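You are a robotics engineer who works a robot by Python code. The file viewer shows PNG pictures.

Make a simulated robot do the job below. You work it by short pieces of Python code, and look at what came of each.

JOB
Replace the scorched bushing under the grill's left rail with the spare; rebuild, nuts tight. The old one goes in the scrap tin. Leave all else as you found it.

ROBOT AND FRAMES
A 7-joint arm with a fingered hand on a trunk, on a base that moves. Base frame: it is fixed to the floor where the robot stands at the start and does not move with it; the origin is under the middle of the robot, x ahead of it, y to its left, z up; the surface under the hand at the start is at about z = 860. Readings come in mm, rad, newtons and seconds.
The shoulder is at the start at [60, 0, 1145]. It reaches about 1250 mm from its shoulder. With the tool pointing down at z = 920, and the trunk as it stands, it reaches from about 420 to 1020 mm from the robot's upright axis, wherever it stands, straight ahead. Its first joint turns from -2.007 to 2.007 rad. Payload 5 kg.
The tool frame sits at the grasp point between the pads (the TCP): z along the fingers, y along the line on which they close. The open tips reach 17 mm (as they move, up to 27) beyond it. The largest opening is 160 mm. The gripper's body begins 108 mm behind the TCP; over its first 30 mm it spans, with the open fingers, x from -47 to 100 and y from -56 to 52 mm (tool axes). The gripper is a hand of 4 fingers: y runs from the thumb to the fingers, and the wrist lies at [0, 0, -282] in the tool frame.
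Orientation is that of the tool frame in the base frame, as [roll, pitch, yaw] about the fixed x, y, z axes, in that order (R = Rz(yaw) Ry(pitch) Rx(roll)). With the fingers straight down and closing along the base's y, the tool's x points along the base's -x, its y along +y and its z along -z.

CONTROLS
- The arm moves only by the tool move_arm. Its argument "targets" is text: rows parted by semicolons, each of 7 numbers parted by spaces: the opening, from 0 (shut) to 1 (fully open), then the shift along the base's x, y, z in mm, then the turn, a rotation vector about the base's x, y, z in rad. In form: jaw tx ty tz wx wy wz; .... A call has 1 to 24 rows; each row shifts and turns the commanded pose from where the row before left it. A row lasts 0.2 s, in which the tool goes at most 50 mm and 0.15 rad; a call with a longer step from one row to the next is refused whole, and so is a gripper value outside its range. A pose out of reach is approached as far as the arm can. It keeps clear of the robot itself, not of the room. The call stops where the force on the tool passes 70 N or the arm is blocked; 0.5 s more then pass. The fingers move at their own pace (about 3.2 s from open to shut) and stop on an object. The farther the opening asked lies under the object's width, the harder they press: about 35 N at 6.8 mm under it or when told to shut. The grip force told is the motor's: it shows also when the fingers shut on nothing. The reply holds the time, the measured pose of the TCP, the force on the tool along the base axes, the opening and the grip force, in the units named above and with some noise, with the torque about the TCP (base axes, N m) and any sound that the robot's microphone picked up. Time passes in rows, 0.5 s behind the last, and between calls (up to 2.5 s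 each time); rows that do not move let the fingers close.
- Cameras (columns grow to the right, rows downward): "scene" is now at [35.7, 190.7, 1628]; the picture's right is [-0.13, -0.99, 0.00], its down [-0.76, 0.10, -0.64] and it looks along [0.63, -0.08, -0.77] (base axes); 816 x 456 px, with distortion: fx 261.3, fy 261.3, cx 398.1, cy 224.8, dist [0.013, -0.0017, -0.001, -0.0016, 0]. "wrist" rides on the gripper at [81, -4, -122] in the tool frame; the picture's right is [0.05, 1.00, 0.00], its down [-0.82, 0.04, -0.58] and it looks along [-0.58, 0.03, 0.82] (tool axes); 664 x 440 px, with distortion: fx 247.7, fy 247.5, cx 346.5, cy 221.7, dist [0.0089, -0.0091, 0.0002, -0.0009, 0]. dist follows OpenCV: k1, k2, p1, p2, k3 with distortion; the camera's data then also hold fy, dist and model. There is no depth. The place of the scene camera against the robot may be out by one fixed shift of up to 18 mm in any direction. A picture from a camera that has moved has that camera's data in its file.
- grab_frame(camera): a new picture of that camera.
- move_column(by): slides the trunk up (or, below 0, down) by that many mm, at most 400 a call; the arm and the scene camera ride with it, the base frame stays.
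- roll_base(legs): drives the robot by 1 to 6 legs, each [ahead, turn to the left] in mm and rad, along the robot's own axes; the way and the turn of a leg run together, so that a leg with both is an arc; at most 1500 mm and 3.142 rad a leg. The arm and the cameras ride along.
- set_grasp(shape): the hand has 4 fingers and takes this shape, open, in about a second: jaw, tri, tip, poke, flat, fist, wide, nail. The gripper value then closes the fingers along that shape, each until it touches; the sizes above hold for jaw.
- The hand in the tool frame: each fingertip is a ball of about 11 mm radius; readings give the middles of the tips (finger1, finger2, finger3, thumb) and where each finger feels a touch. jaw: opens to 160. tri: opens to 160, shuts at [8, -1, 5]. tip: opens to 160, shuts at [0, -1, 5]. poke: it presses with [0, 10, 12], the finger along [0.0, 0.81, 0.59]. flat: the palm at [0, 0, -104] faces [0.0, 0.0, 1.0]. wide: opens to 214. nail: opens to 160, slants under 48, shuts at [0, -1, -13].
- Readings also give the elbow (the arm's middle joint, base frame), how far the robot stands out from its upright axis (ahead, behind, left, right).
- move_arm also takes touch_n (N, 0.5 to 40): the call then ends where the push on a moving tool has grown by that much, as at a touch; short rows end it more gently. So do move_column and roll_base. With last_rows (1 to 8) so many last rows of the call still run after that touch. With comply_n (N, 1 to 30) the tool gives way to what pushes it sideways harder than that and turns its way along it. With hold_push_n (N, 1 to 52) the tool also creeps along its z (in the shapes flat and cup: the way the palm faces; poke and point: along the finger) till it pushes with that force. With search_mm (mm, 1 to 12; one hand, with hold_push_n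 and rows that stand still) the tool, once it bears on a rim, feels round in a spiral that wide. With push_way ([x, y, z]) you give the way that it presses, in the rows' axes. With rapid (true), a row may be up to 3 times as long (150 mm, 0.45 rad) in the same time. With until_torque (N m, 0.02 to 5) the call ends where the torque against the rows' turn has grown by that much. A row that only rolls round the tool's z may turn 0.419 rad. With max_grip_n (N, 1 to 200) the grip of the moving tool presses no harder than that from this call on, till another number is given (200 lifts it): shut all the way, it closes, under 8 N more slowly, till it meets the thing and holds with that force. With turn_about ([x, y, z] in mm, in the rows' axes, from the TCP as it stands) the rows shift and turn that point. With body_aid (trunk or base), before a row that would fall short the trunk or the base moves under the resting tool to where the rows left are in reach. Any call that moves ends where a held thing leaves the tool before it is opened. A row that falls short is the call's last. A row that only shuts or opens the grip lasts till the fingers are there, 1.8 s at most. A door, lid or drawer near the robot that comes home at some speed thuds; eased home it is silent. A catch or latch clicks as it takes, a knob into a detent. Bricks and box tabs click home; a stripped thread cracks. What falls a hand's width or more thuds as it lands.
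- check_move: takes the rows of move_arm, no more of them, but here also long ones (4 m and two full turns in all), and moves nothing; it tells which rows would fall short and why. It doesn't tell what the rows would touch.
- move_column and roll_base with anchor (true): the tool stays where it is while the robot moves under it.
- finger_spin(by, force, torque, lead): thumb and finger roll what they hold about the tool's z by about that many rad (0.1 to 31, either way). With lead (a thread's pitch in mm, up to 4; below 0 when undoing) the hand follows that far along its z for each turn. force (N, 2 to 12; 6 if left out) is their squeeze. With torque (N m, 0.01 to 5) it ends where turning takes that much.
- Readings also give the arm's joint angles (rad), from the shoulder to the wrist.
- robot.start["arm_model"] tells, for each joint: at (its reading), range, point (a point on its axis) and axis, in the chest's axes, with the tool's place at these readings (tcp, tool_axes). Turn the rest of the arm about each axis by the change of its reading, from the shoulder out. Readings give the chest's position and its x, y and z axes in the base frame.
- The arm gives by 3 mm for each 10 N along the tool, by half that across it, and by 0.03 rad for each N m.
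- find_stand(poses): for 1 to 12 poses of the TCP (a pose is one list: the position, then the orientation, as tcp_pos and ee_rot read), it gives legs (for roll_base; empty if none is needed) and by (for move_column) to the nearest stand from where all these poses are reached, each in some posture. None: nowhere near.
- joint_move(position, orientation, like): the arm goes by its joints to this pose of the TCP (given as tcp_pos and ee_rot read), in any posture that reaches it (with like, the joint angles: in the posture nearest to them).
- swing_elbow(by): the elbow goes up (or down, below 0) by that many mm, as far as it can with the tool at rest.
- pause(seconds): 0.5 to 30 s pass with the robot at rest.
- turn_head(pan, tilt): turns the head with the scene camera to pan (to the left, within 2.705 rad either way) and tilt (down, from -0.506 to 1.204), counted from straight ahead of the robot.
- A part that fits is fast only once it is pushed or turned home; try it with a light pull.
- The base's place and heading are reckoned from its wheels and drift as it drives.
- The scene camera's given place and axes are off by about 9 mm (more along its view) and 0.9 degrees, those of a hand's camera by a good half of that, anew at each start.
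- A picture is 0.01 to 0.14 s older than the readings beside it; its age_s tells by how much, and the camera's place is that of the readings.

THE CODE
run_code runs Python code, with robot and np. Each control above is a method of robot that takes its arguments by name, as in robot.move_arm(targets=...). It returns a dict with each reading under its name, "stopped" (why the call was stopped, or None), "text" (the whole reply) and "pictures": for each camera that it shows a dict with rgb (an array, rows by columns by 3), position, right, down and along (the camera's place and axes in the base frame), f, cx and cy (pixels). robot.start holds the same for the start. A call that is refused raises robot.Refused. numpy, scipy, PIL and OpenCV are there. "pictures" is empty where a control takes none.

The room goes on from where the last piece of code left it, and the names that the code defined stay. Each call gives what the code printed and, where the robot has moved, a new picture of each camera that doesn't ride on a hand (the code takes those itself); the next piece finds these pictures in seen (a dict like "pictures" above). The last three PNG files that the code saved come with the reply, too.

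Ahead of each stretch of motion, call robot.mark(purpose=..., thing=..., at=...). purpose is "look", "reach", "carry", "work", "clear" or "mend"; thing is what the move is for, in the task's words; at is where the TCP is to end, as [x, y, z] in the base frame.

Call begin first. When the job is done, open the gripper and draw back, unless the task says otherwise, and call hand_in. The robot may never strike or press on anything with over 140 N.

Request:
begin()

```text
The code runs in /workdir/runs/start0.
time: 0.0
tcp_pos: [585.6, 256.5, 1128.9]
ee_rot: [-3.141, -0.001, 3.14]
contact_force: [-1.0, -0.7, 0.7]
moment: [0.01, 0.03, 0.01]
finger_gap: 159.7
finger_force: 0.0
shape: jaw
fingertips: [[30.1, 90.1, 6.6], [0.1, 89.7, 6.9], [-30.4, 89.7, 8.1], [-0.6, -92.9, 3.7]]
joint angles: [-0.197, 0.271, 0.304, 1.868, -0.094, 1.018, -1.03]
elbow: [225.6, 45.8, 1615.2]
trunk travel left (down, up): [-500.0, 490.0]
robot x, y, heading: [1.6, -0.2, 0.002]
stands out: [651.0, 310.0, 359.0, 350.0]
chest position: [0.0, 1.1, 1145.3]
chest axes: [[1.0, 0.0, -0.0001], [0.0, 1.0, -0.0001], [0.0001, 0.0001, 1.0]]
head pan, tilt: [-0.133, 0.876]
at 0 s; pictures: scene
```

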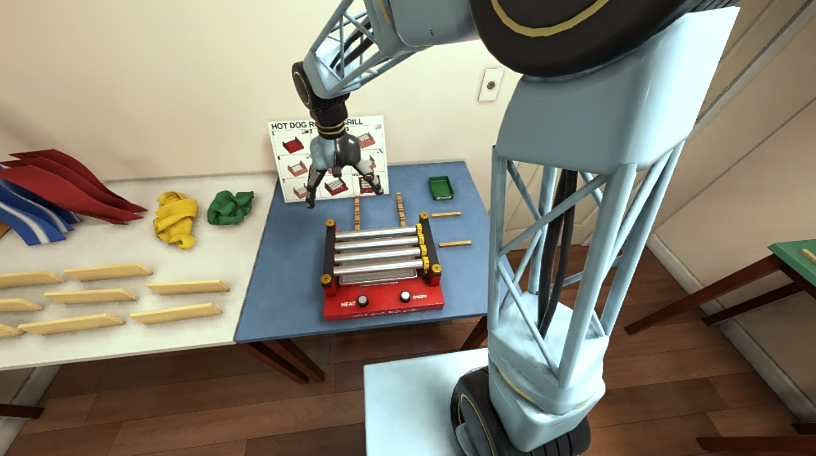

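```python
from PIL import Image
import cv2, json
print({k:v for k,v in robot.start.items() if k not in('pictures','text')})
r=robot.grab_frame(camera='scene'); s=r['pictures']['scene']
print({k:v for k,v in s.items() if k!='rgb'})
r=robot.grab_frame(camera='wrist'); w=r['pictures']['wrist']
print({k:v for k,v in w.items() if k!='rgb'})
def save(p,name,box=None,k=2):
    im=Image.fromarray(p['rgb'] if isinstance(p,dict) else p)
    if box: im=im.crop(box)
    im=im.resize((int(im.width*k),int(im.height*k)),Image.LANCZOS); im.save(name)
save(s,'s.png',(250,100,510,340),5)
save(w,'w.png',None,2)
s0=s;w0=w
```

```text
{'stopped': None, 'time': 0.0, 'tcp_pos': [585.6, 256.5, 1128.9], 'ee_rot': [-3.141, -0.001, 3.14], 'contact_force': [-1.0, -0.7, 0.7], 'moment': [0.01, 0.03, 0.01], 'finger_gap': 159.7, 'finger_force': 0.0, 'shape': 'jaw', 'fingertips': [[30.1, 90.1, 6.6], [0.1, 89.7, 6.9], [-30.4, 89.7, 8.1], [-0.6, -92.9, 3.7]], 'joint angles': [-0.197, 0.271, 0.304, 1.868, -0.094, 1.018, -1.03], 'elbow': [225.6, 45.8, 1615.2], 'trunk travel left (down, up)': [-500.0, 490.0], 'robot x, y, heading': [1.6, -0.2, 0.002], 'stands out': [651.0, 310.0, 359.0, 350.0], 'chest position': [0.0, 1.1, 1145.3], 'chest axes': [[1.0, 0.0, -0.0001], [0.0, 1.0, -0.0001], [0.0001, 0.0001, 1.0]], 'head pan, tilt': [-0.133, 0.876], 'arm_model': {'at': [-0.19775, 0.26983, 0.30351, 1.86733, -0.09407, 1.01823, -1.03044], 'range': [[-1.95477, 1.95477], [-0.31416, 2.70526], [-2.56563, 2.56563], [0.03491, 2.56563], [-2.86234, 2.86234], [-2.00713, 2.00713], [-3.00197, 3.00197]], 'point': [[59.9, -0.2, -99.9], [59.9, -0.2, 0.1], [99.1, 7.6, 144.4], [226.8, 46.4, 470.3], [355.9, 119.1, 429.5], [584.6, 256.2, 265.0], [584.6, 256.2, 195.0]], 'axis': [[0.0001, 0.0001, -1.0], [-0.1964, 0.9805, 0.0001], [0.2613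, 0.0522, 0.9639], [-0.4699, 0.8791, 0.0798], [0.73, 0.4378, -0.5248], [-0.5144, 0.8575, -0.0002], [0.0002, -0.0001, -1.0]], 'slides': [False, False, False, False, False, False, False], 'tcp': [584.7, 256.2, -16.7], 'tool_axes': [[-1.0, 0.0, -0.0002], [0.0, 1.0, -0.0001], [0.0002, -0.0001, -1.0]]}}
{'position': array([  35.7,  190.7, 1628. ]), 'right': array([-1.318e-01, -9.913e-01,  2.000e-04]), 'down': array([-0.7621,  0.1012, -0.6394]), 'along': array([ 0.6339, -0.0844, -0.7688]), 'f': 261.3, 'cx': 398.1, 'cy': 224.8, 'fy': 261.3, 'dist': array([ 0.013 , -0.0017, -0.001 , -0.0016,  0.    ]), 'model': 'radial', 'age_s': 0.028}
{'position': array([ 503.6,  253.9, 1249.6]), 'right': array([-5.120e-02,  9.987e-01,  8.000e-04]), 'down': array([0.8153, 0.0413, 0.5775]), 'along': array([ 0.5768,  0.0302, -0.8164]), 'f': 247.7, 'cx': 346.5, 'cy': 221.7, 'fy': 247.5, 'dist': array([ 0.0089, -0.0091,  0.0002, -0.0009,  0.    ]), 'model': 'radial', 'age_s': 0.033}
at 0 s; pictures: s.png, w.png
```

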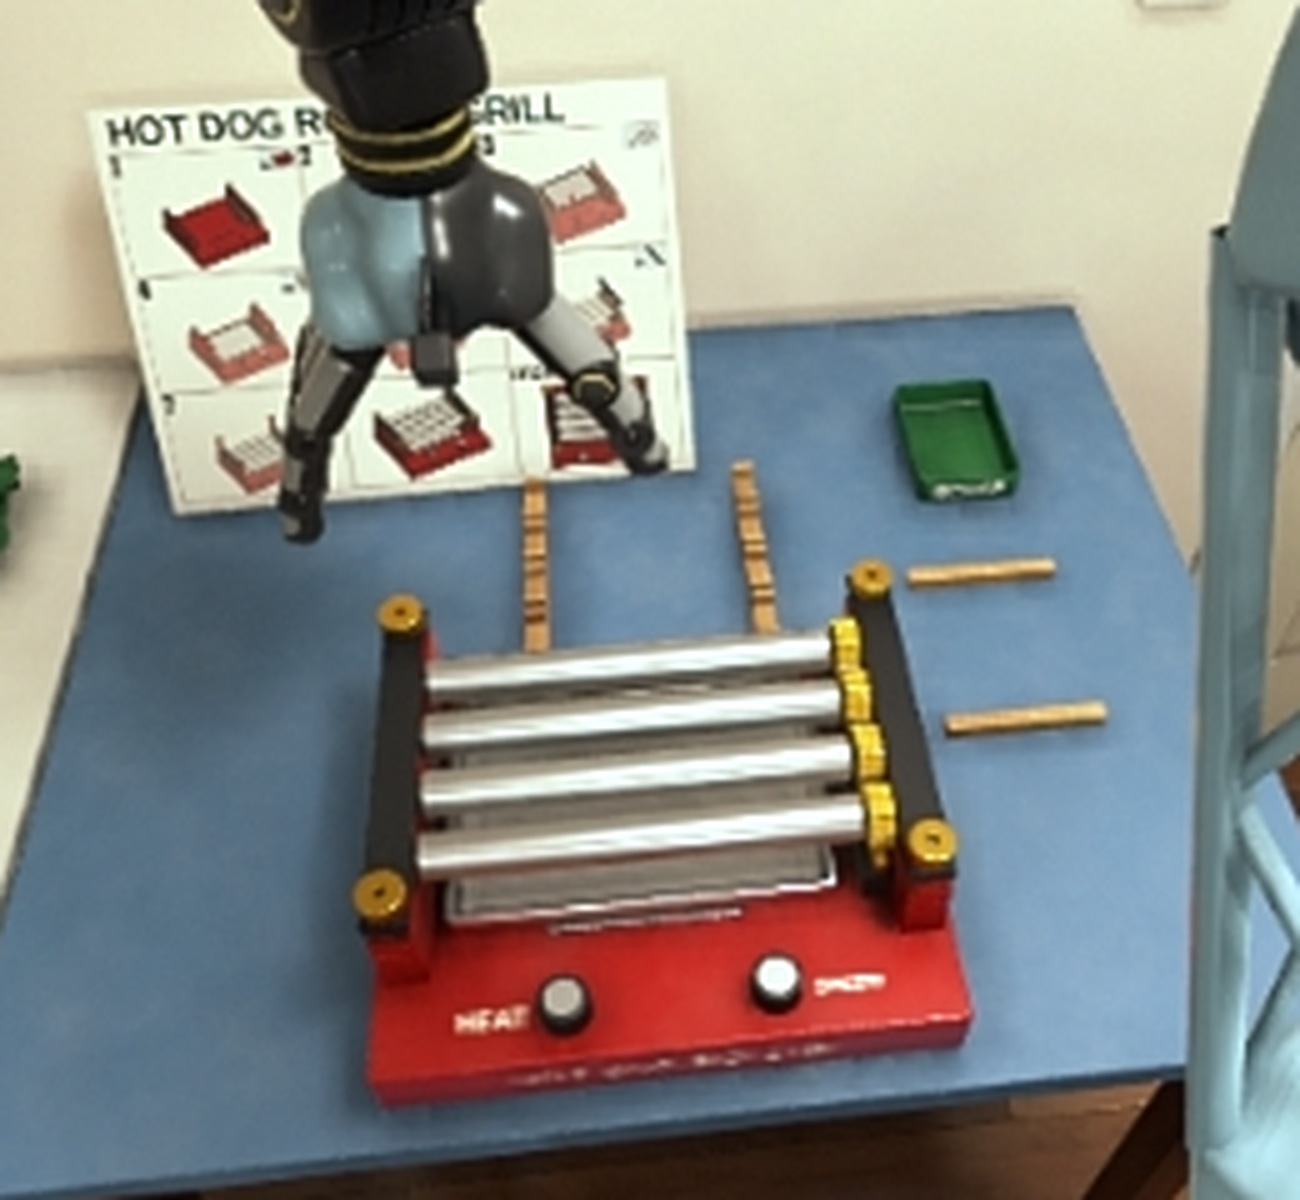

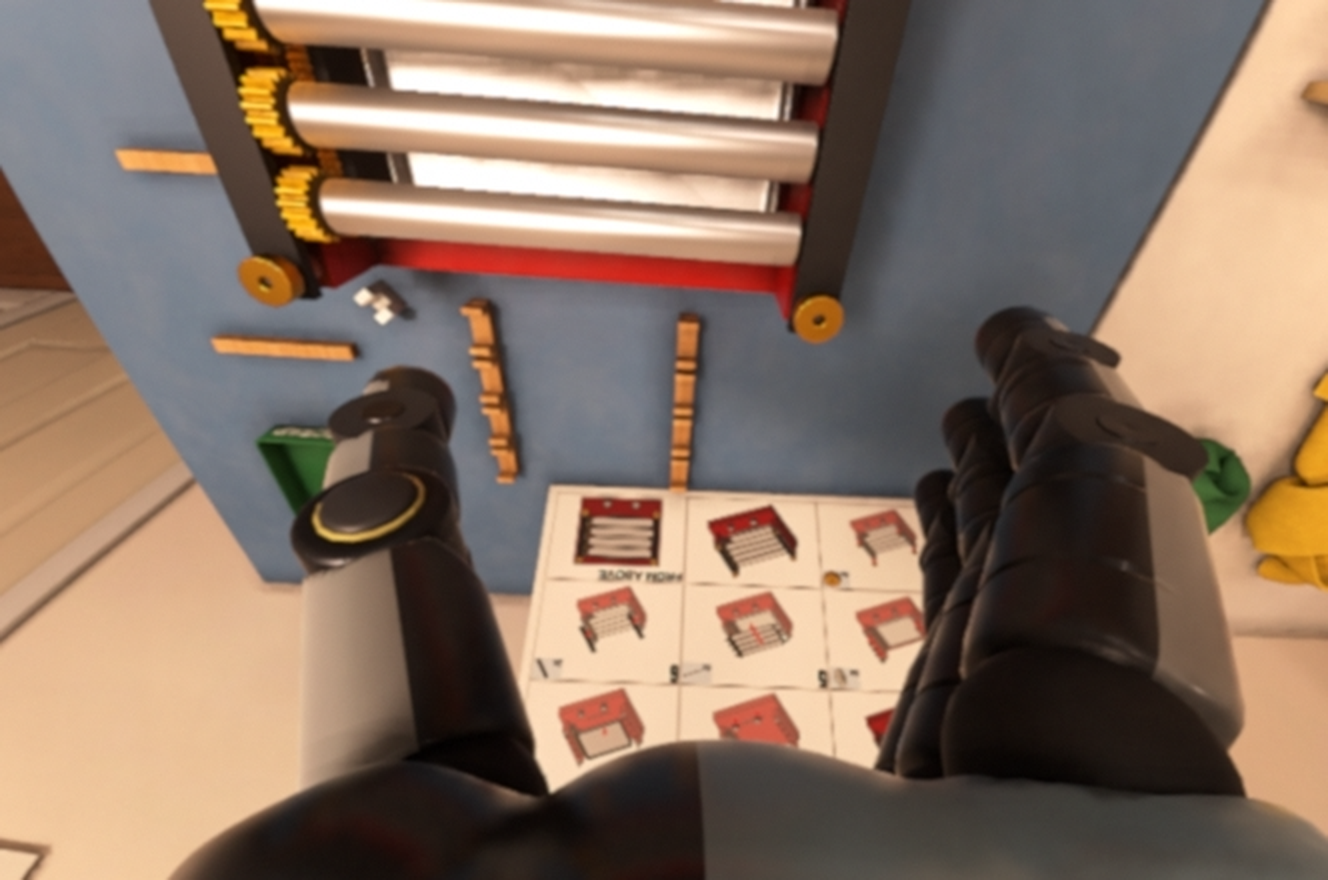

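```python
def stack(cam,n=8):
    ps=[robot.grab_frame(camera=cam)['pictures'][cam] for i in range(n)]
    p=dict(ps[0]); p['rgb']=np.mean([q['rgb'].astype(float) for q in ps],0).round().astype(np.uint8); return p
w0=stack('wrist'); s0=stack('scene')
def saver(p,name,box,k,rot=180):
    im=Image.fromarray(p['rgb']).crop(box); im=im.resize((int(im.width*k),int(im.height*k)),Image.BICUBIC).rotate(rot,expand=True); im.save(name)
saver(w0,'a.png',(250,235,470,390),6)
saver(w0,'b.png',(90,90,280,250),7)
saver(s0,'c.png',(260,108,400,210),9,0)
```

```text
at 0 s; pictures: a.png, b.png, c.png
```

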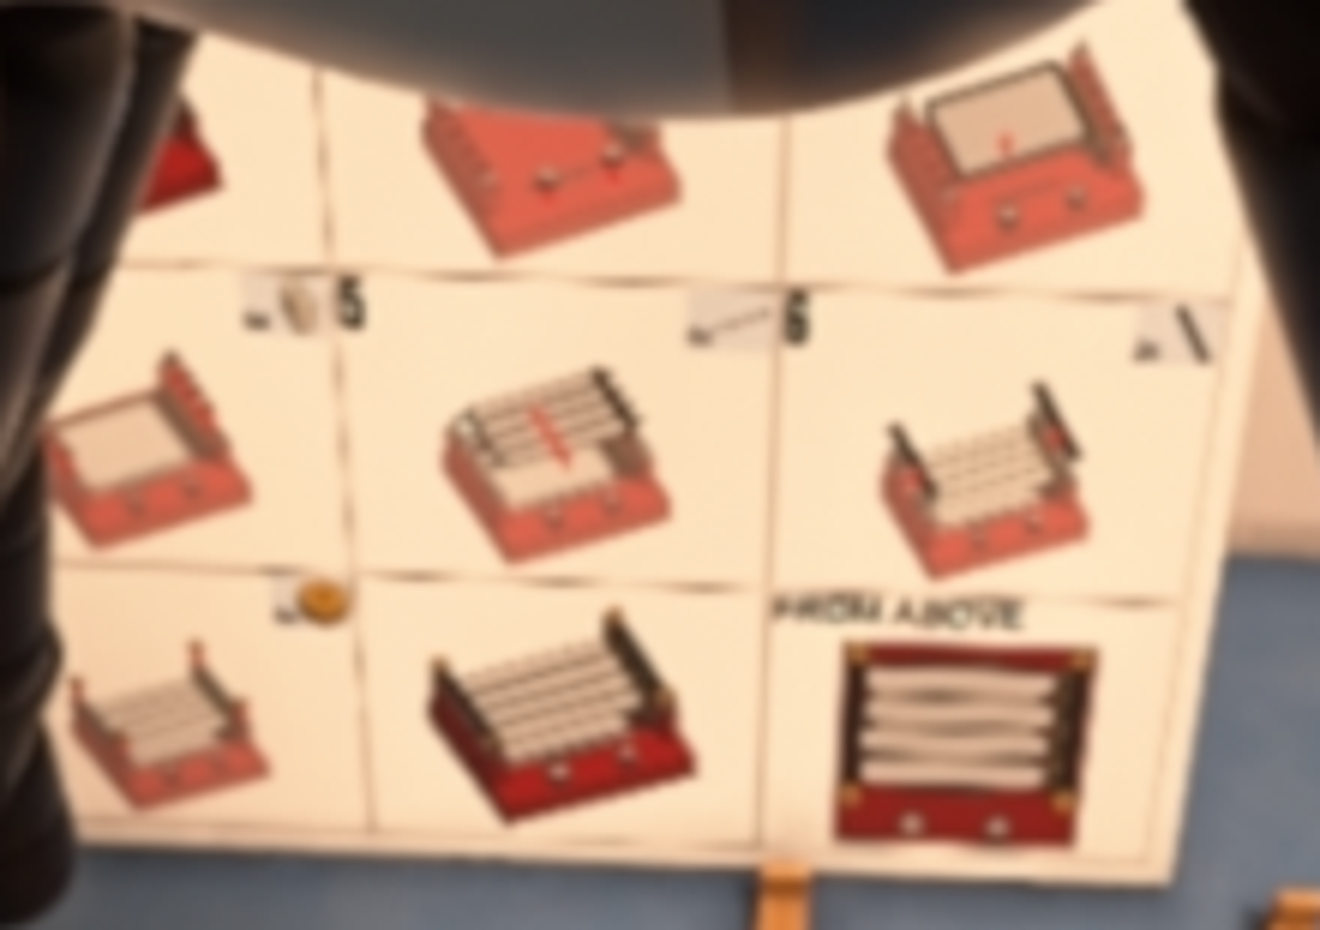

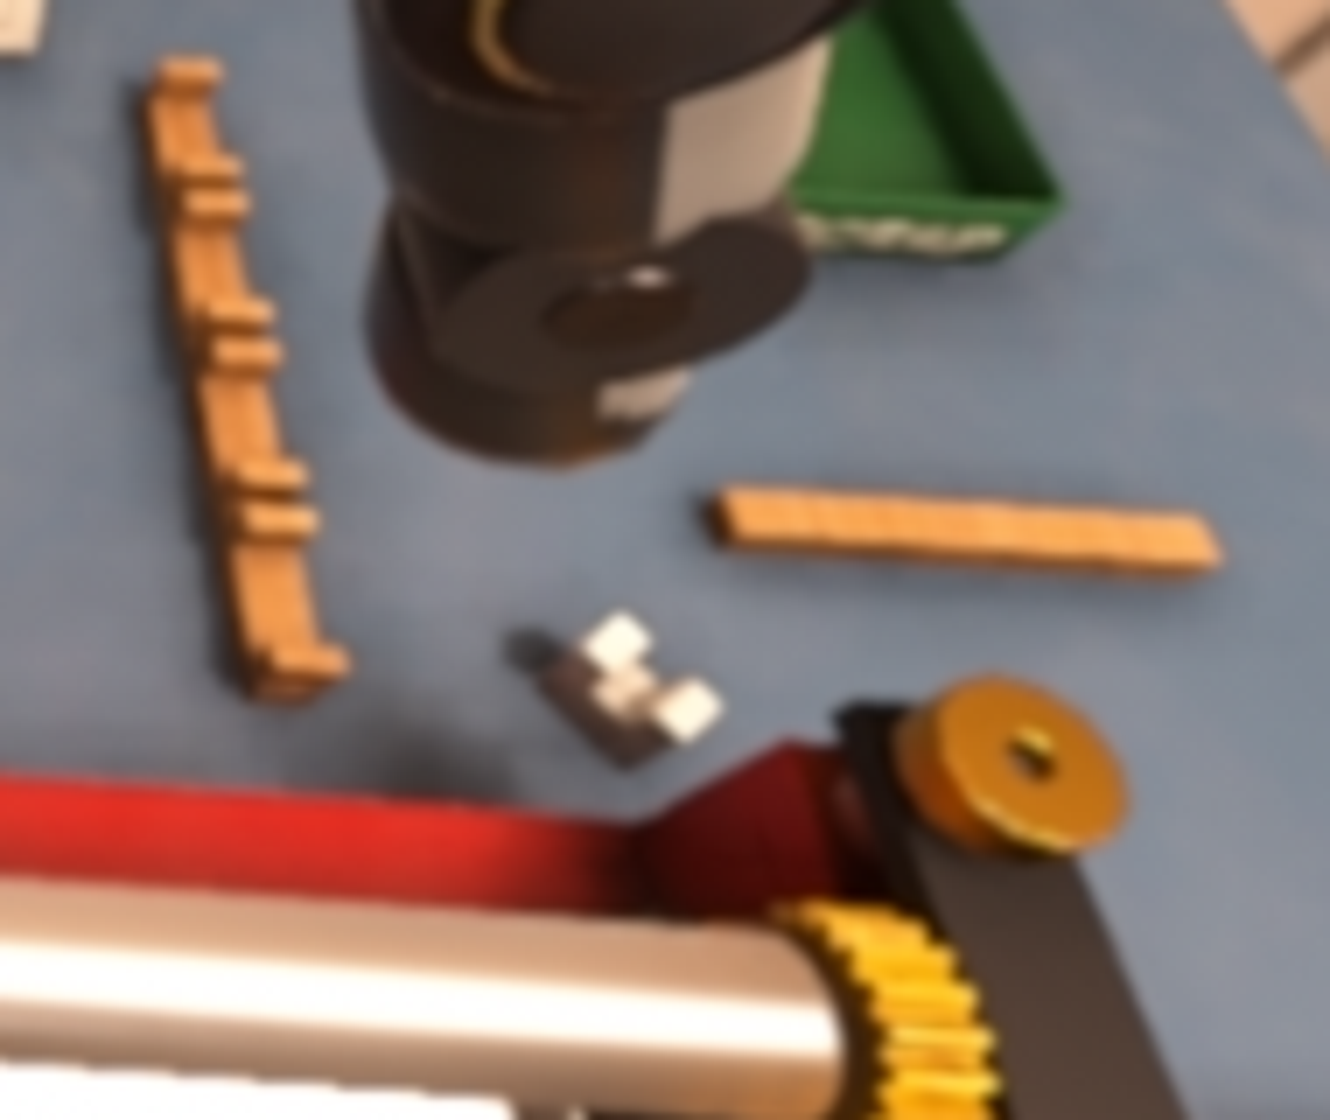

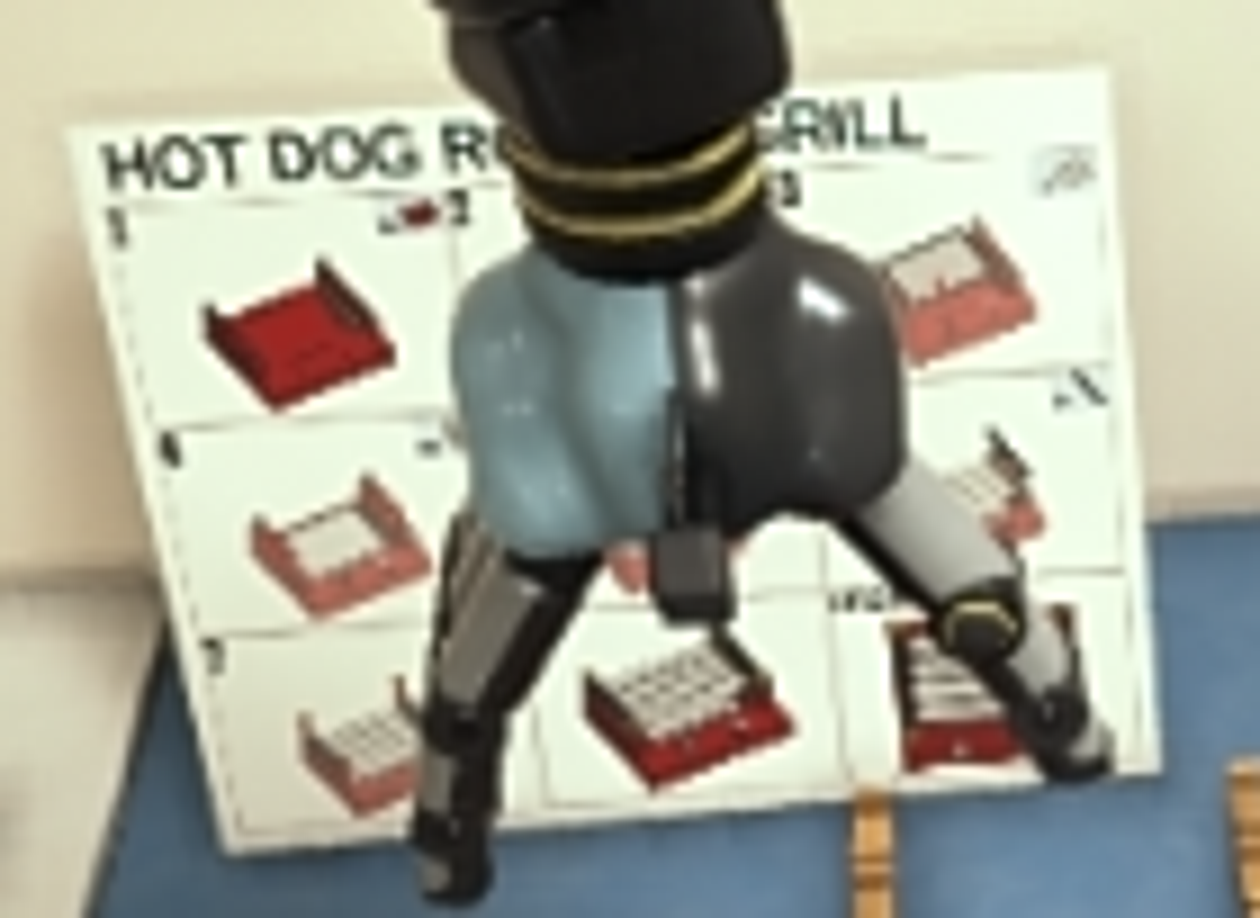

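```python
from scipy.spatial.transform import Rotation as Rot
def KD(p): return np.array([[p['f'],0,p['cx']],[0,p['fy'],p['cy']],[0,0,1.]]),np.array(p['dist'],float)
def Rc(p): 
    M=np.array([p['right'],p['down'],p['along']],float); u,_,vt=np.linalg.svd(M); return u@vt
def ray(p,uv):
    K,D=KD(p); n=cv2.undistortPoints(np.array([[uv]],float),K,D)[0,0]
    d=Rc(p).T@np.array([n[0],n[1],1]); return np.array(p['position'],float),d/np.linalg.norm(d)
def onz(p,uv,z):
    o,d=ray(p,uv); return o+d*(z-o[2])/d[2]
def proj(p,X):
    K,D=KD(p); X=np.atleast_2d(np.array(X,float)); c=(X-np.array(p['position']))@Rc(p).T
    return cv2.projectPoints(c,np.zeros(3),np.zeros(3),K,D)[0][:,0].squeeze()
def tri(obs):
    A=np.zeros((3,3));b=np.zeros(3);rs=[ray(p,uv) for p,uv in obs]
    for o,d in rs:
        M=np.eye(3)-np.outer(d,d);A+=M;b+=M@o
    X=np.linalg.solve(A,b); return X.round(1),[round(float(np.linalg.norm(np.cross(X-o,d))),1) for o,d in rs]
def px(U,V,box=(0,0),k=1): return ((U+.5)/k-.5+box[0],(V+.5)/k-.5+box[1])
S=lambda U,V:px(U,V,(250,100),5); W=lambda U,V:px(U,V,(0,0),2)
for n,a,b in [('nutBL',(401,611),(819,319)),('nutBR',(871,576),(266,284)),('stripfar inner',(910,577),(353,351)),('stripfar outer',(1054,566),(213,344)),('stripnear outer',(1106,711),(117,158)),('rackL far',(534,482),(679,488)),('rackR far',(742,465),(507,481)),('poster br',(695,468),(551,486)),('tin corner',(1019,472),(258,442)),('table corner',(1073,307),(265,582))]:
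    print(n,tri([(s0,S(*a)),(w0,W(*b))]))
for n,a in [('nutFL',(379,892)),('nutFR',(932,839)),('nutBL',(401,611)),('nutBR',(871,576))]:
    print(n,[onz(s0,S(*a),z).round(1) for z in (970,985,1000)])
saver(s0,'a.png',(310,205,385,325),10,0)
saver(s0,'b.png',(385,170,485,320),8,0)
saver(w0,'c.png',(330,0,480,190),6)
```

```text
nutBL (array([601. , 331.5, 990.3]), [4.0, 4.0])
nutBR (array([598.9,  29.8, 982.8]), [0.2, 0.2])
stripfar inner (array([701.8, -30.6, 855.6]), [2.9, 2.9])
stripfar outer (array([ 701.5, -149.1,  853.1]), [1.8, 1.8])
stripnear outer (array([ 559.2, -147.5,  852.6]), [0.4, 0.4])
rackL far (array([787.8, 255.1, 916.3]), [1.0, 1.0])
rackR far (array([823.3,  87.2, 877.4]), [3.0, 3.0])
poster br (array([837.1, 125.4, 866.1]), [2.9, 2.9])
tin corner (array([ 796. , -143.9,  866.4]), [2.8, 2.8])
table corner (array([1056.1, -277.4,  827.1]), [4.3, 4.3])
nutFL [array([413.1, 345.3, 970. ]), array([404.4, 341.8, 985. ]), array([ 395.8,  338.3, 1000. ])]
nutFR [array([405.3,  31.1, 970. ]), array([396.9,  34.7, 985. ]), array([ 388.5,   38.4, 1000. ])]
nutBL [array([620.6, 340.2, 970. ]), array([607.2, 336.7, 985. ]), array([ 593.9,  333.3, 1000. ])]
nutBR [array([610.4,  26.4, 970. ]), array([597.3,  30.2, 985. ]), array([ 584.2,   33.9, 1000. ])]
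at 0 s; pictures: a.png, b.png, c.png
```

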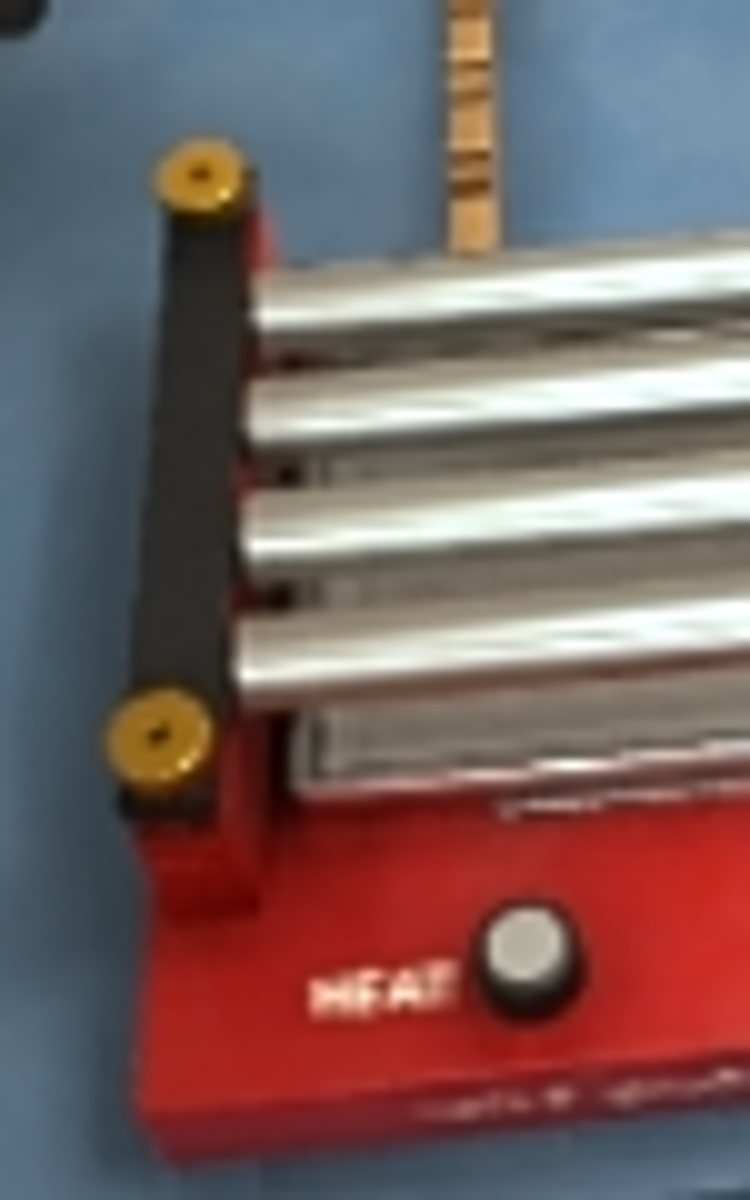

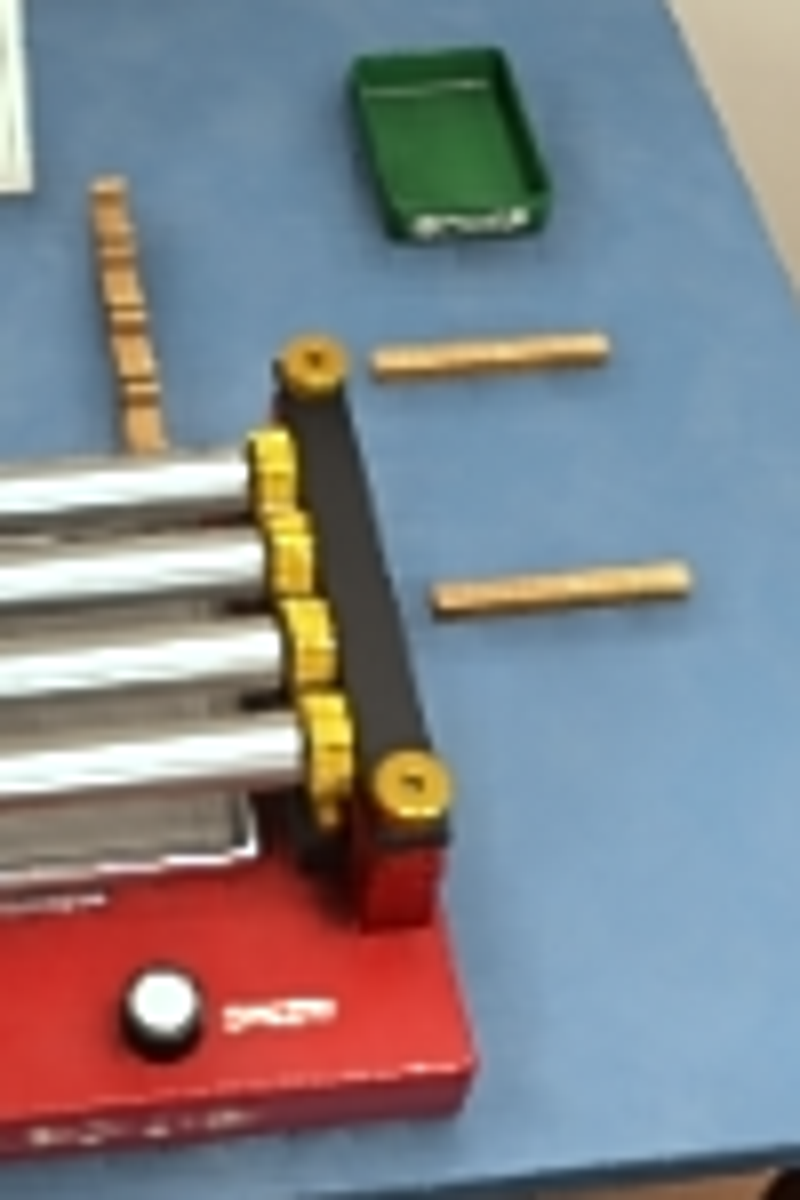

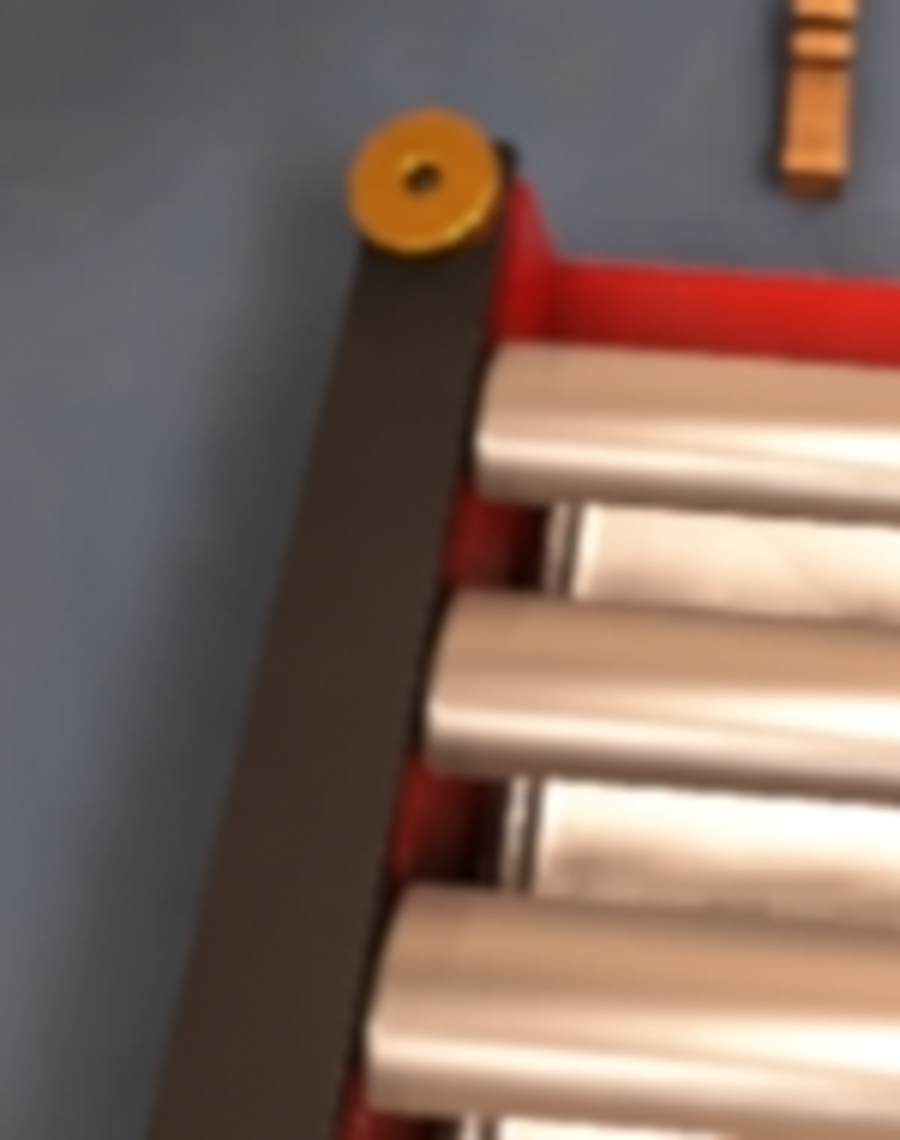

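```python
LOG=[]
def brief(r):
    keys=['stopped','time','tcp_pos','ee_rot','contact_force','moment','finger_gap','finger_force']
    print(' | '.join(f"{k}={r.get(k)}" for k in keys))
    ex=[l for l in r['text'].split('\n') if not any(l.startswith(k) for k in keys+['shape','joint angles','elbow','trunk travel','robot x','stands out','chest','head pan'])]
    print('   ',' ; '.join(ex))
def shot(cam='wrist',n=6):
    rs=[robot.grab_frame(camera=cam) for i in range(n)]
    p=dict(rs[-1]['pictures'][cam]); p['rgb']=np.mean([q['pictures'][cam]['rgb'].astype(float) for q in rs],0).round().astype(np.uint8)
    for k in('position','right','down','along'): p[k]=np.mean([q['pictures'][cam][k] for q in rs],0)
    p['r']=rs[-1]; LOG.append(p); p['i']=len(LOG)-1
    return p
r=robot.grab_frame(camera='wrist'); print(r['text'])
print(robot.find_stand(poses=[[[x,y,z],[np.pi,0,np.pi]] and [x,y,z,np.pi,0,np.pi] for x,y,z in [(398,338,985),(397,35,985),(397,35,1040),(600,333,985),(840,-110,900),(430,-60,868),(700,170,890),(480,420,868)]]))
for n,a in [('tl',(280,173)),('fl',(234,342)),('fr',(490,314)),('br',(464,161))]: print(n,onz(s0,a,860).round())
```

```text
taken
{'stopped': None, 'text': 'legs: []\nby: 0.0', 'legs': [], 'by': 0.0, 'pictures': {}}
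tl [1043.  598.  860.]
fl [310. 611. 860.]
fr [ 291. -119.  860.]
br [1021. -259.  860.]
at 0 s; pictures: scene
```

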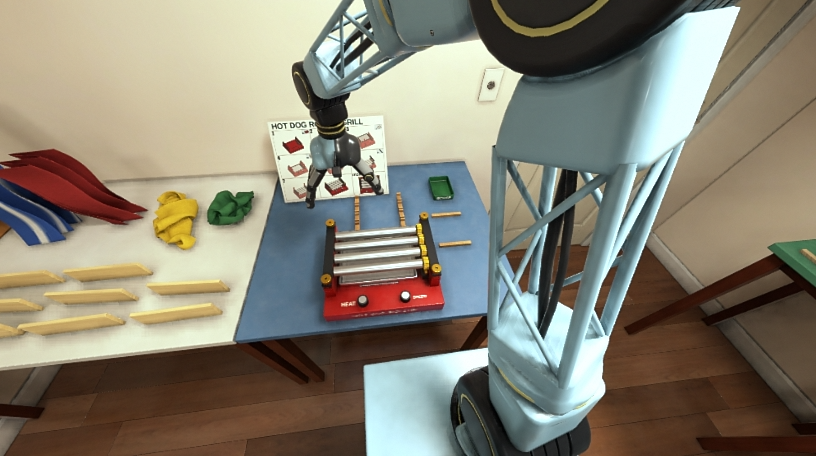

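```python
ST={'r':robot.start,'jaw':1.0}
def P(): return np.array(ST['r']['tcp_pos'],float)
def RR(r=None): return Rot.from_euler('xyz',(r or ST['r'])['ee_rot'])
def Rdown(yaw=0): return Rot.from_euler('z',yaw)*Rot.from_euler('xyz',[np.pi,0,np.pi])
def upd(r,quiet=False):
    if 'tcp_pos' in r: ST['r']=r
    if not quiet: brief(r)
    return r
def fmt(rows): return '; '.join(' '.join(f'{v:.4f}' for v in row) for row in rows)
def mv(rows,quiet=False,**kw):
    r=robot.move_arm(targets=fmt(rows),**kw); ST['jaw']=rows[-1][0]; return upd(r,quiet)
def path(pts,R=None,jaw=None,step=40,rstep=0.12,start=None,jaw_from=0.0,minrows=1):
    # polyline through pts, orientation and jaw spread over the way
    p0=P() if start is None else np.array(start,float)
    pts=[p0]+[np.array(p,float) for p in pts]
    L=np.array([np.linalg.norm(b-a) for a,b in zip(pts[:-1],pts[1:])])
    w=np.zeros(3) if R is None else (R*RR().inv()).as_rotvec()
    tot=max(L.sum(),1e-6); rows=[]; j1=ST['jaw'] if jaw is None else jaw
    for a,b,l in zip(pts[:-1],pts[1:],L):
        fr=l/tot if L.sum()>1e-6 else 1/len(L)
        n=max(minrows,int(np.ceil(l/step)),int(np.ceil(np.linalg.norm(w)*fr/rstep)))
        for i in range(n): rows.append([j1,*((b-a)/n),*(w*fr/n)])
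    return rows
def shot(cam='wrist',n=6):
    rs=[robot.grab_frame(camera=cam) for i in range(n)]
    p=dict(rs[-1]['pictures'][cam]); p['rgb']=np.mean([q['pictures'][cam]['rgb'].astype(float) for q in rs],0).round().astype(np.uint8)
    for k in('position','right','down','along'): p[k]=np.mean([q['pictures'][cam][k] for q in rs],0)
    p['r']=ST['r']; LOG.append(p); p['i']=len(LOG)-1
    return p
w0['r']=robot.start
robot.mark(purpose='reach',thing='back nut of the left rail',at=[600,333,1050])
upd(robot.set_grasp(shape='tip'))
mv(path([[600,333,1050]],R=Rdown(0),jaw=0.36,step=20))
w1=shot(); save(w1,'w.png',None,2)
```

```text
stopped=None | time=0.9 | tcp_pos=[585.6, 256.5, 1128.9] | ee_rot=[-3.141, -0.001, 3.14] | contact_force=[0.1, 0.0, 0.7] | moment=[-0.01, 0.0, 0.0] | finger_gap=159.7 | finger_force=0.1
    fingertips: [[30.1, 124.5, -14.0], [0.1, 89.7, 6.9], [-30.1, 123.4, -14.0], [0.5, -93.3, 4.1]]
stopped=None | time=2.6 | tcp_pos=[598.7, 332.3, 1048.9] | ee_rot=[-3.138, -0.002, 3.141] | contact_force=[-0.1, 0.4, -0.6] | moment=[0.01, 0.0, 0.02] | finger_gap=80.9 | finger_force=0.1
    fingertips: [[30.4, 120.4, -11.2], [0.0, 42.8, 5.0], [-29.6, 120.9, -10.9], [-0.1, -58.0, 3.8]] ; joints allow a turn about the tool's z of: [4.887, -2.793]
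at 3 s; pictures: scene, w.png
```

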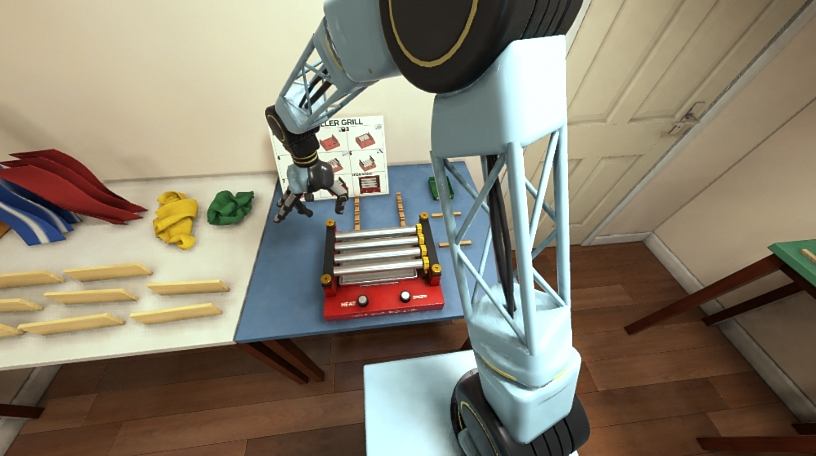

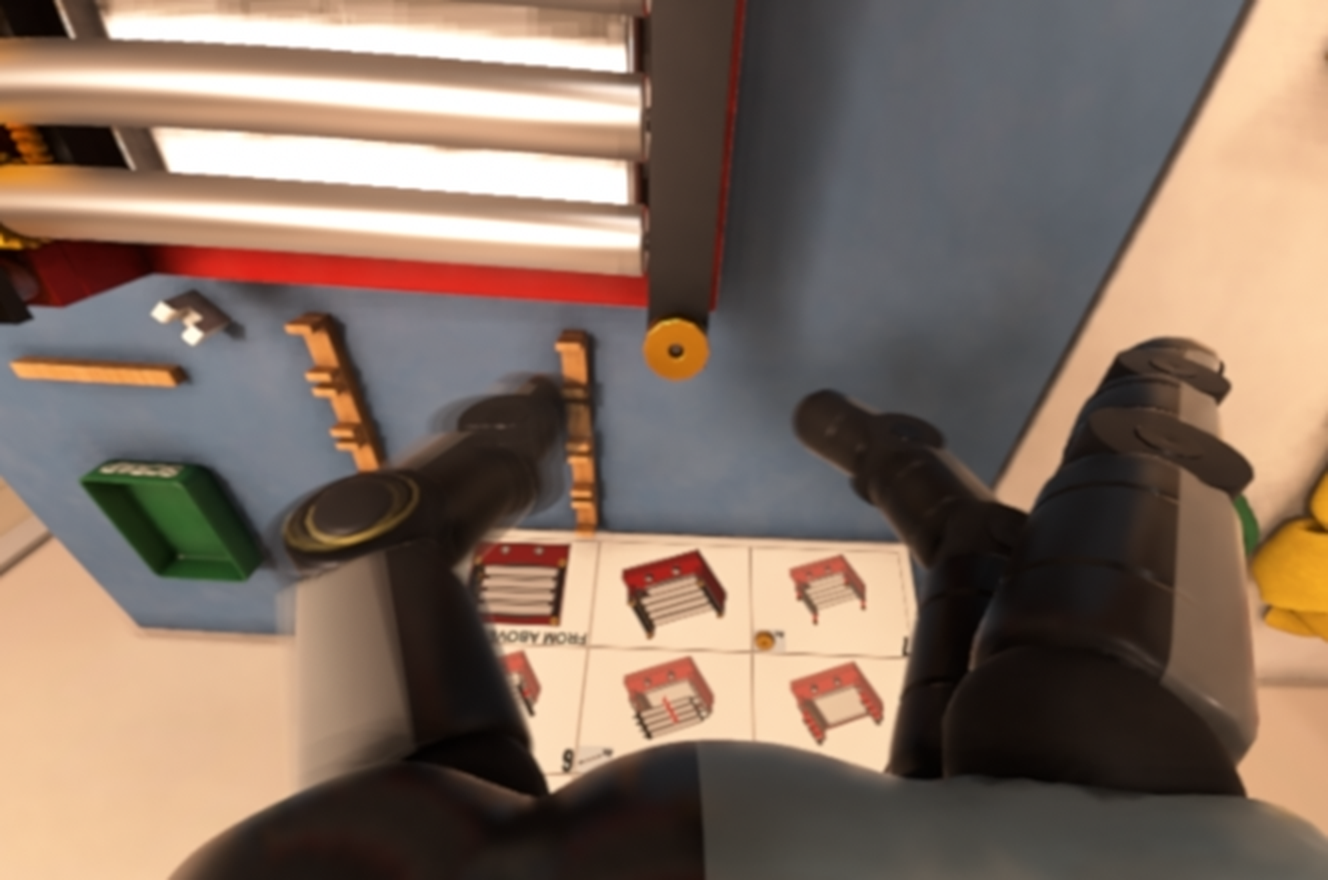

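```python
w1=shot(n=8); print({k:v for k,v in w1.items() if k not in('rgb','r')})
def gridsave(p,name,box,k,rot=0,marks=(),gamma=1.0,step=10):
    a=p['rgb'][box[1]:box[3],box[0]:box[2]]
    if gamma!=1: a=(255*(a/255.)**gamma).astype(np.uint8)
    im=cv2.resize(a,None,fx=k,fy=k,interpolation=cv2.INTER_CUBIC).copy()
    for u in range((box[0]//step+1)*step,box[2],step):
        U=int((u-box[0]+.5)*k); cv2.line(im,(U,0),(U,8),(0,255,255),1); cv2.putText(im,str(u),(U-14,22),0,.4,(0,255,255),1)
    for v in range((box[1]//step+1)*step,box[3],step):
        V=int((v-box[1]+.5)*k); cv2.line(im,(0,V),(8,V),(0,255,255),1); cv2.putText(im,str(v),(10,V+4),0,.4,(0,255,255),1)
    for m in marks:
        m=np.atleast_2d(m); q=((m-np.array(box[:2])+.5)*k-.5)
        if len(q)==1: cv2.drawMarker(im,tuple(int(round(x)) for x in q[0]),(0,255,0),cv2.MARKER_CROSS,14,1)
        else: cv2.polylines(im,[np.round(q*16).astype(np.int32)],False,(0,255,0),1,cv2.LINE_AA,4)
    Image.fromarray(im).save(name)
def circ(c,r,n=48): 
    t=np.linspace(0,2*np.pi,n); return np.array(c)+r*np.c_[np.cos(t),np.sin(t),0*t]
def tool2base(x,r=None):
    r=r or ST['r']; return np.array(r['tcp_pos'])+RR(r).apply(x)
def ballmark(p,X,rad=11):
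    o=np.array(p['position']); d=X-o; d/=np.linalg.norm(d); a=np.cross(d,[0,1,0]);a/=np.linalg.norm(a);b=np.cross(d,a)
    t=np.linspace(0,2*np.pi,40); return proj(p,X+rad*(np.outer(np.cos(t),a)+np.outer(np.sin(t),b)))
gridsave(w1,'a.png',(260,130,440,250),7,gamma=.7,marks=[ballmark(w1,tool2base([0,40,5])),ballmark(w1,tool2base([0,-41,4]))])
gridsave(w0,'b.png',(380,130,440,190),12,gamma=.7)
gridsave(w1,'c.png',(0,90,200,300),6)
```

```text
{'position': array([ 517. ,  330. , 1171.4]), 'right': array([-5.360e-02,  9.986e-01, -4.000e-04]), 'down': array([0.8157, 0.0439, 0.5769]), 'along': array([ 0.576 ,  0.0306, -0.8168]), 'f': 247.7, 'cx': 346.5, 'cy': 221.7, 'fy': 247.5, 'dist': array([ 0.0089, -0.0091,  0.0002, -0.0009,  0.    ]), 'model': 'radial', 'age_s': 0.023, 'i': 1}
at 3 s; pictures: a.png, b.png, c.png
```

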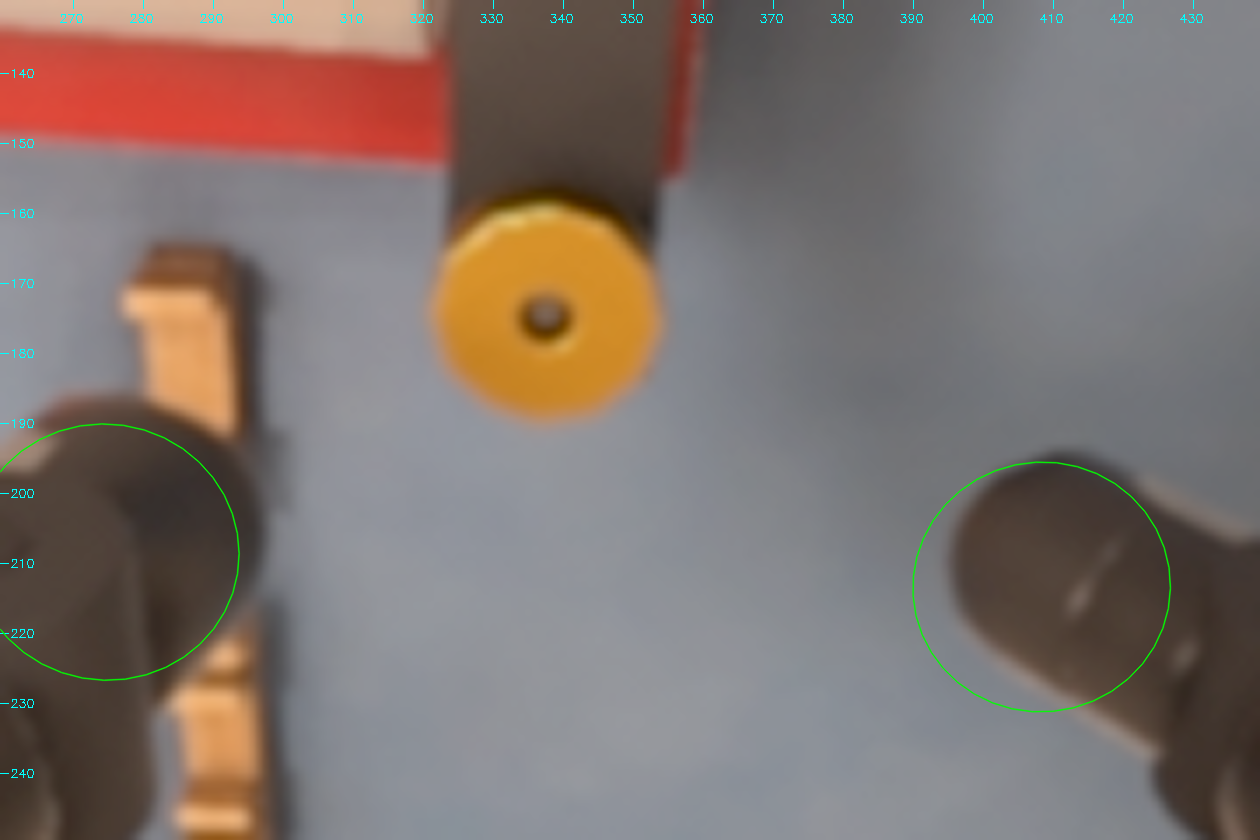

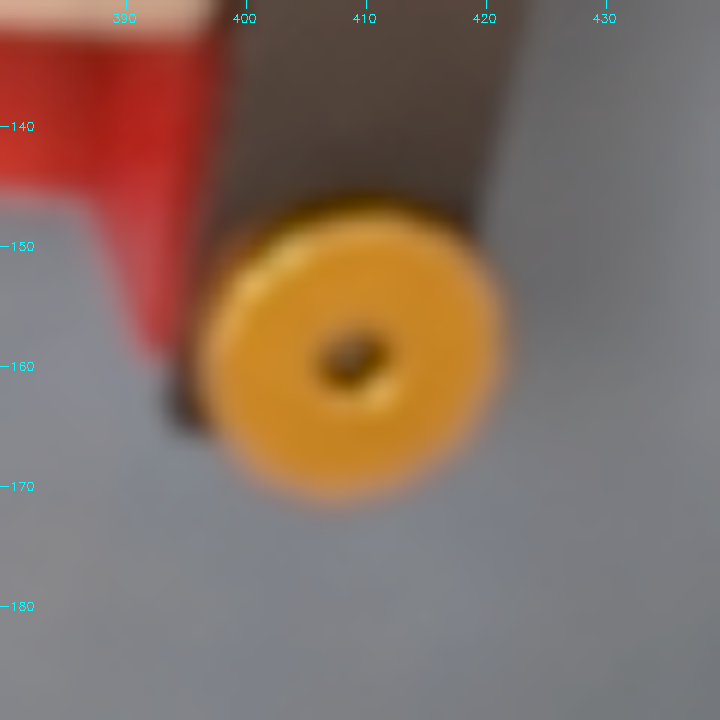

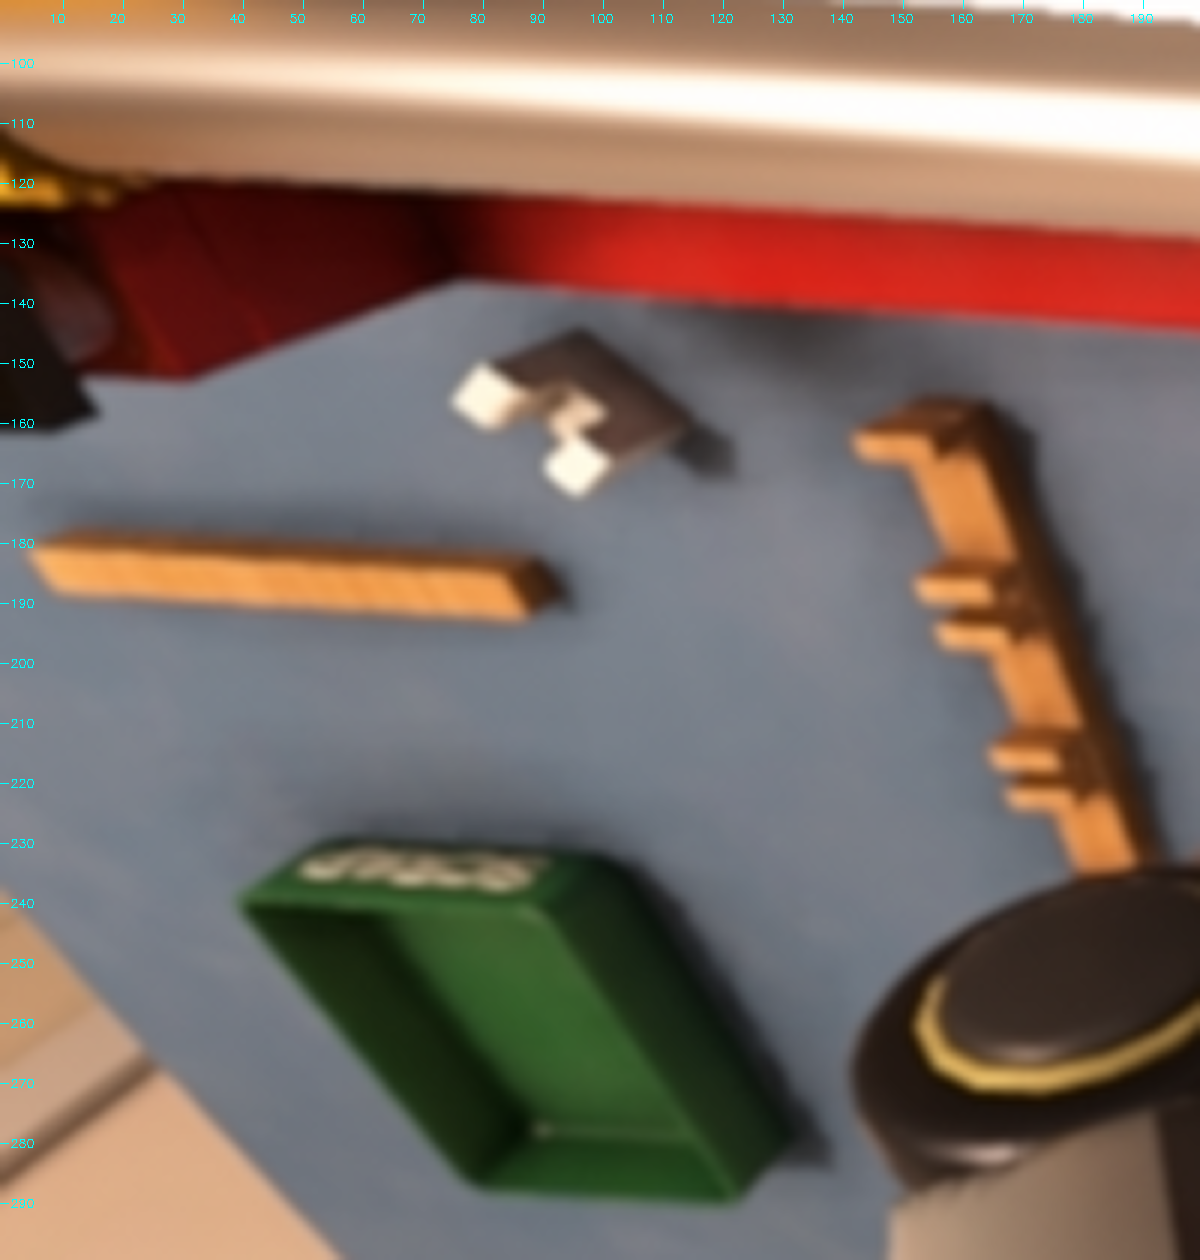

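```python
X,e=tri([(w0,(408.9,159.4)),(w1,(337.7,174.4))]); print('nut',X,e)
print('dia',np.linalg.norm(onz(w1,(321.3,174),X[2])-onz(w1,(354.2,175),X[2])))
print('rail edges',onz(w1,(324,150),X[2]-14),onz(w1,(354.6,150),X[2]-14))
B=lambda U,V:px(1330-1-U,1120-1-V,(90,90),7)
C=lambda U,V:px(U,V,(0,90),6)
for n,a,b in [('spare near',B(685,710),C(487,397)),('spare far',B(617,643),C(576,466)),('strip in near',B(735,540),C(510,568)),('strip out near',B(1221,565),C(31,548)),('tin corner',B(1063,203),C(237,903)),('rackR post',B(310,660),C(892,447))]:
    print(n,tri([(w0,a),(w1,b)]))
print(robot.pause.__doc__)
```

```text
nut [600.6 327.5 988.5] [0.3, 0.3]
dia 26.195094564761767
rail edges [586.00481445 315.45408861 974.5       ] [584.66282404 340.12282546 974.5       ]
spare near (array([642.7,  11.2, 877.3]), [0.3, 0.3])
spare far (array([657.9,  20.3, 875.8]), [0.3, 0.3])
strip in near (array([693. , -27.1, 858.2]), [0.4, 0.4])
strip out near (array([ 692.6, -141.7,  858. ]), [0.8, 0.8])
tin corner (array([ 786.1, -134.1,  875. ]), [0.4, 0.4])
rackR post (array([650. ,  89.4, 876.5]), [0.2, 0.2])
None
at 3 s; pictures: none, as the robot has not moved
```

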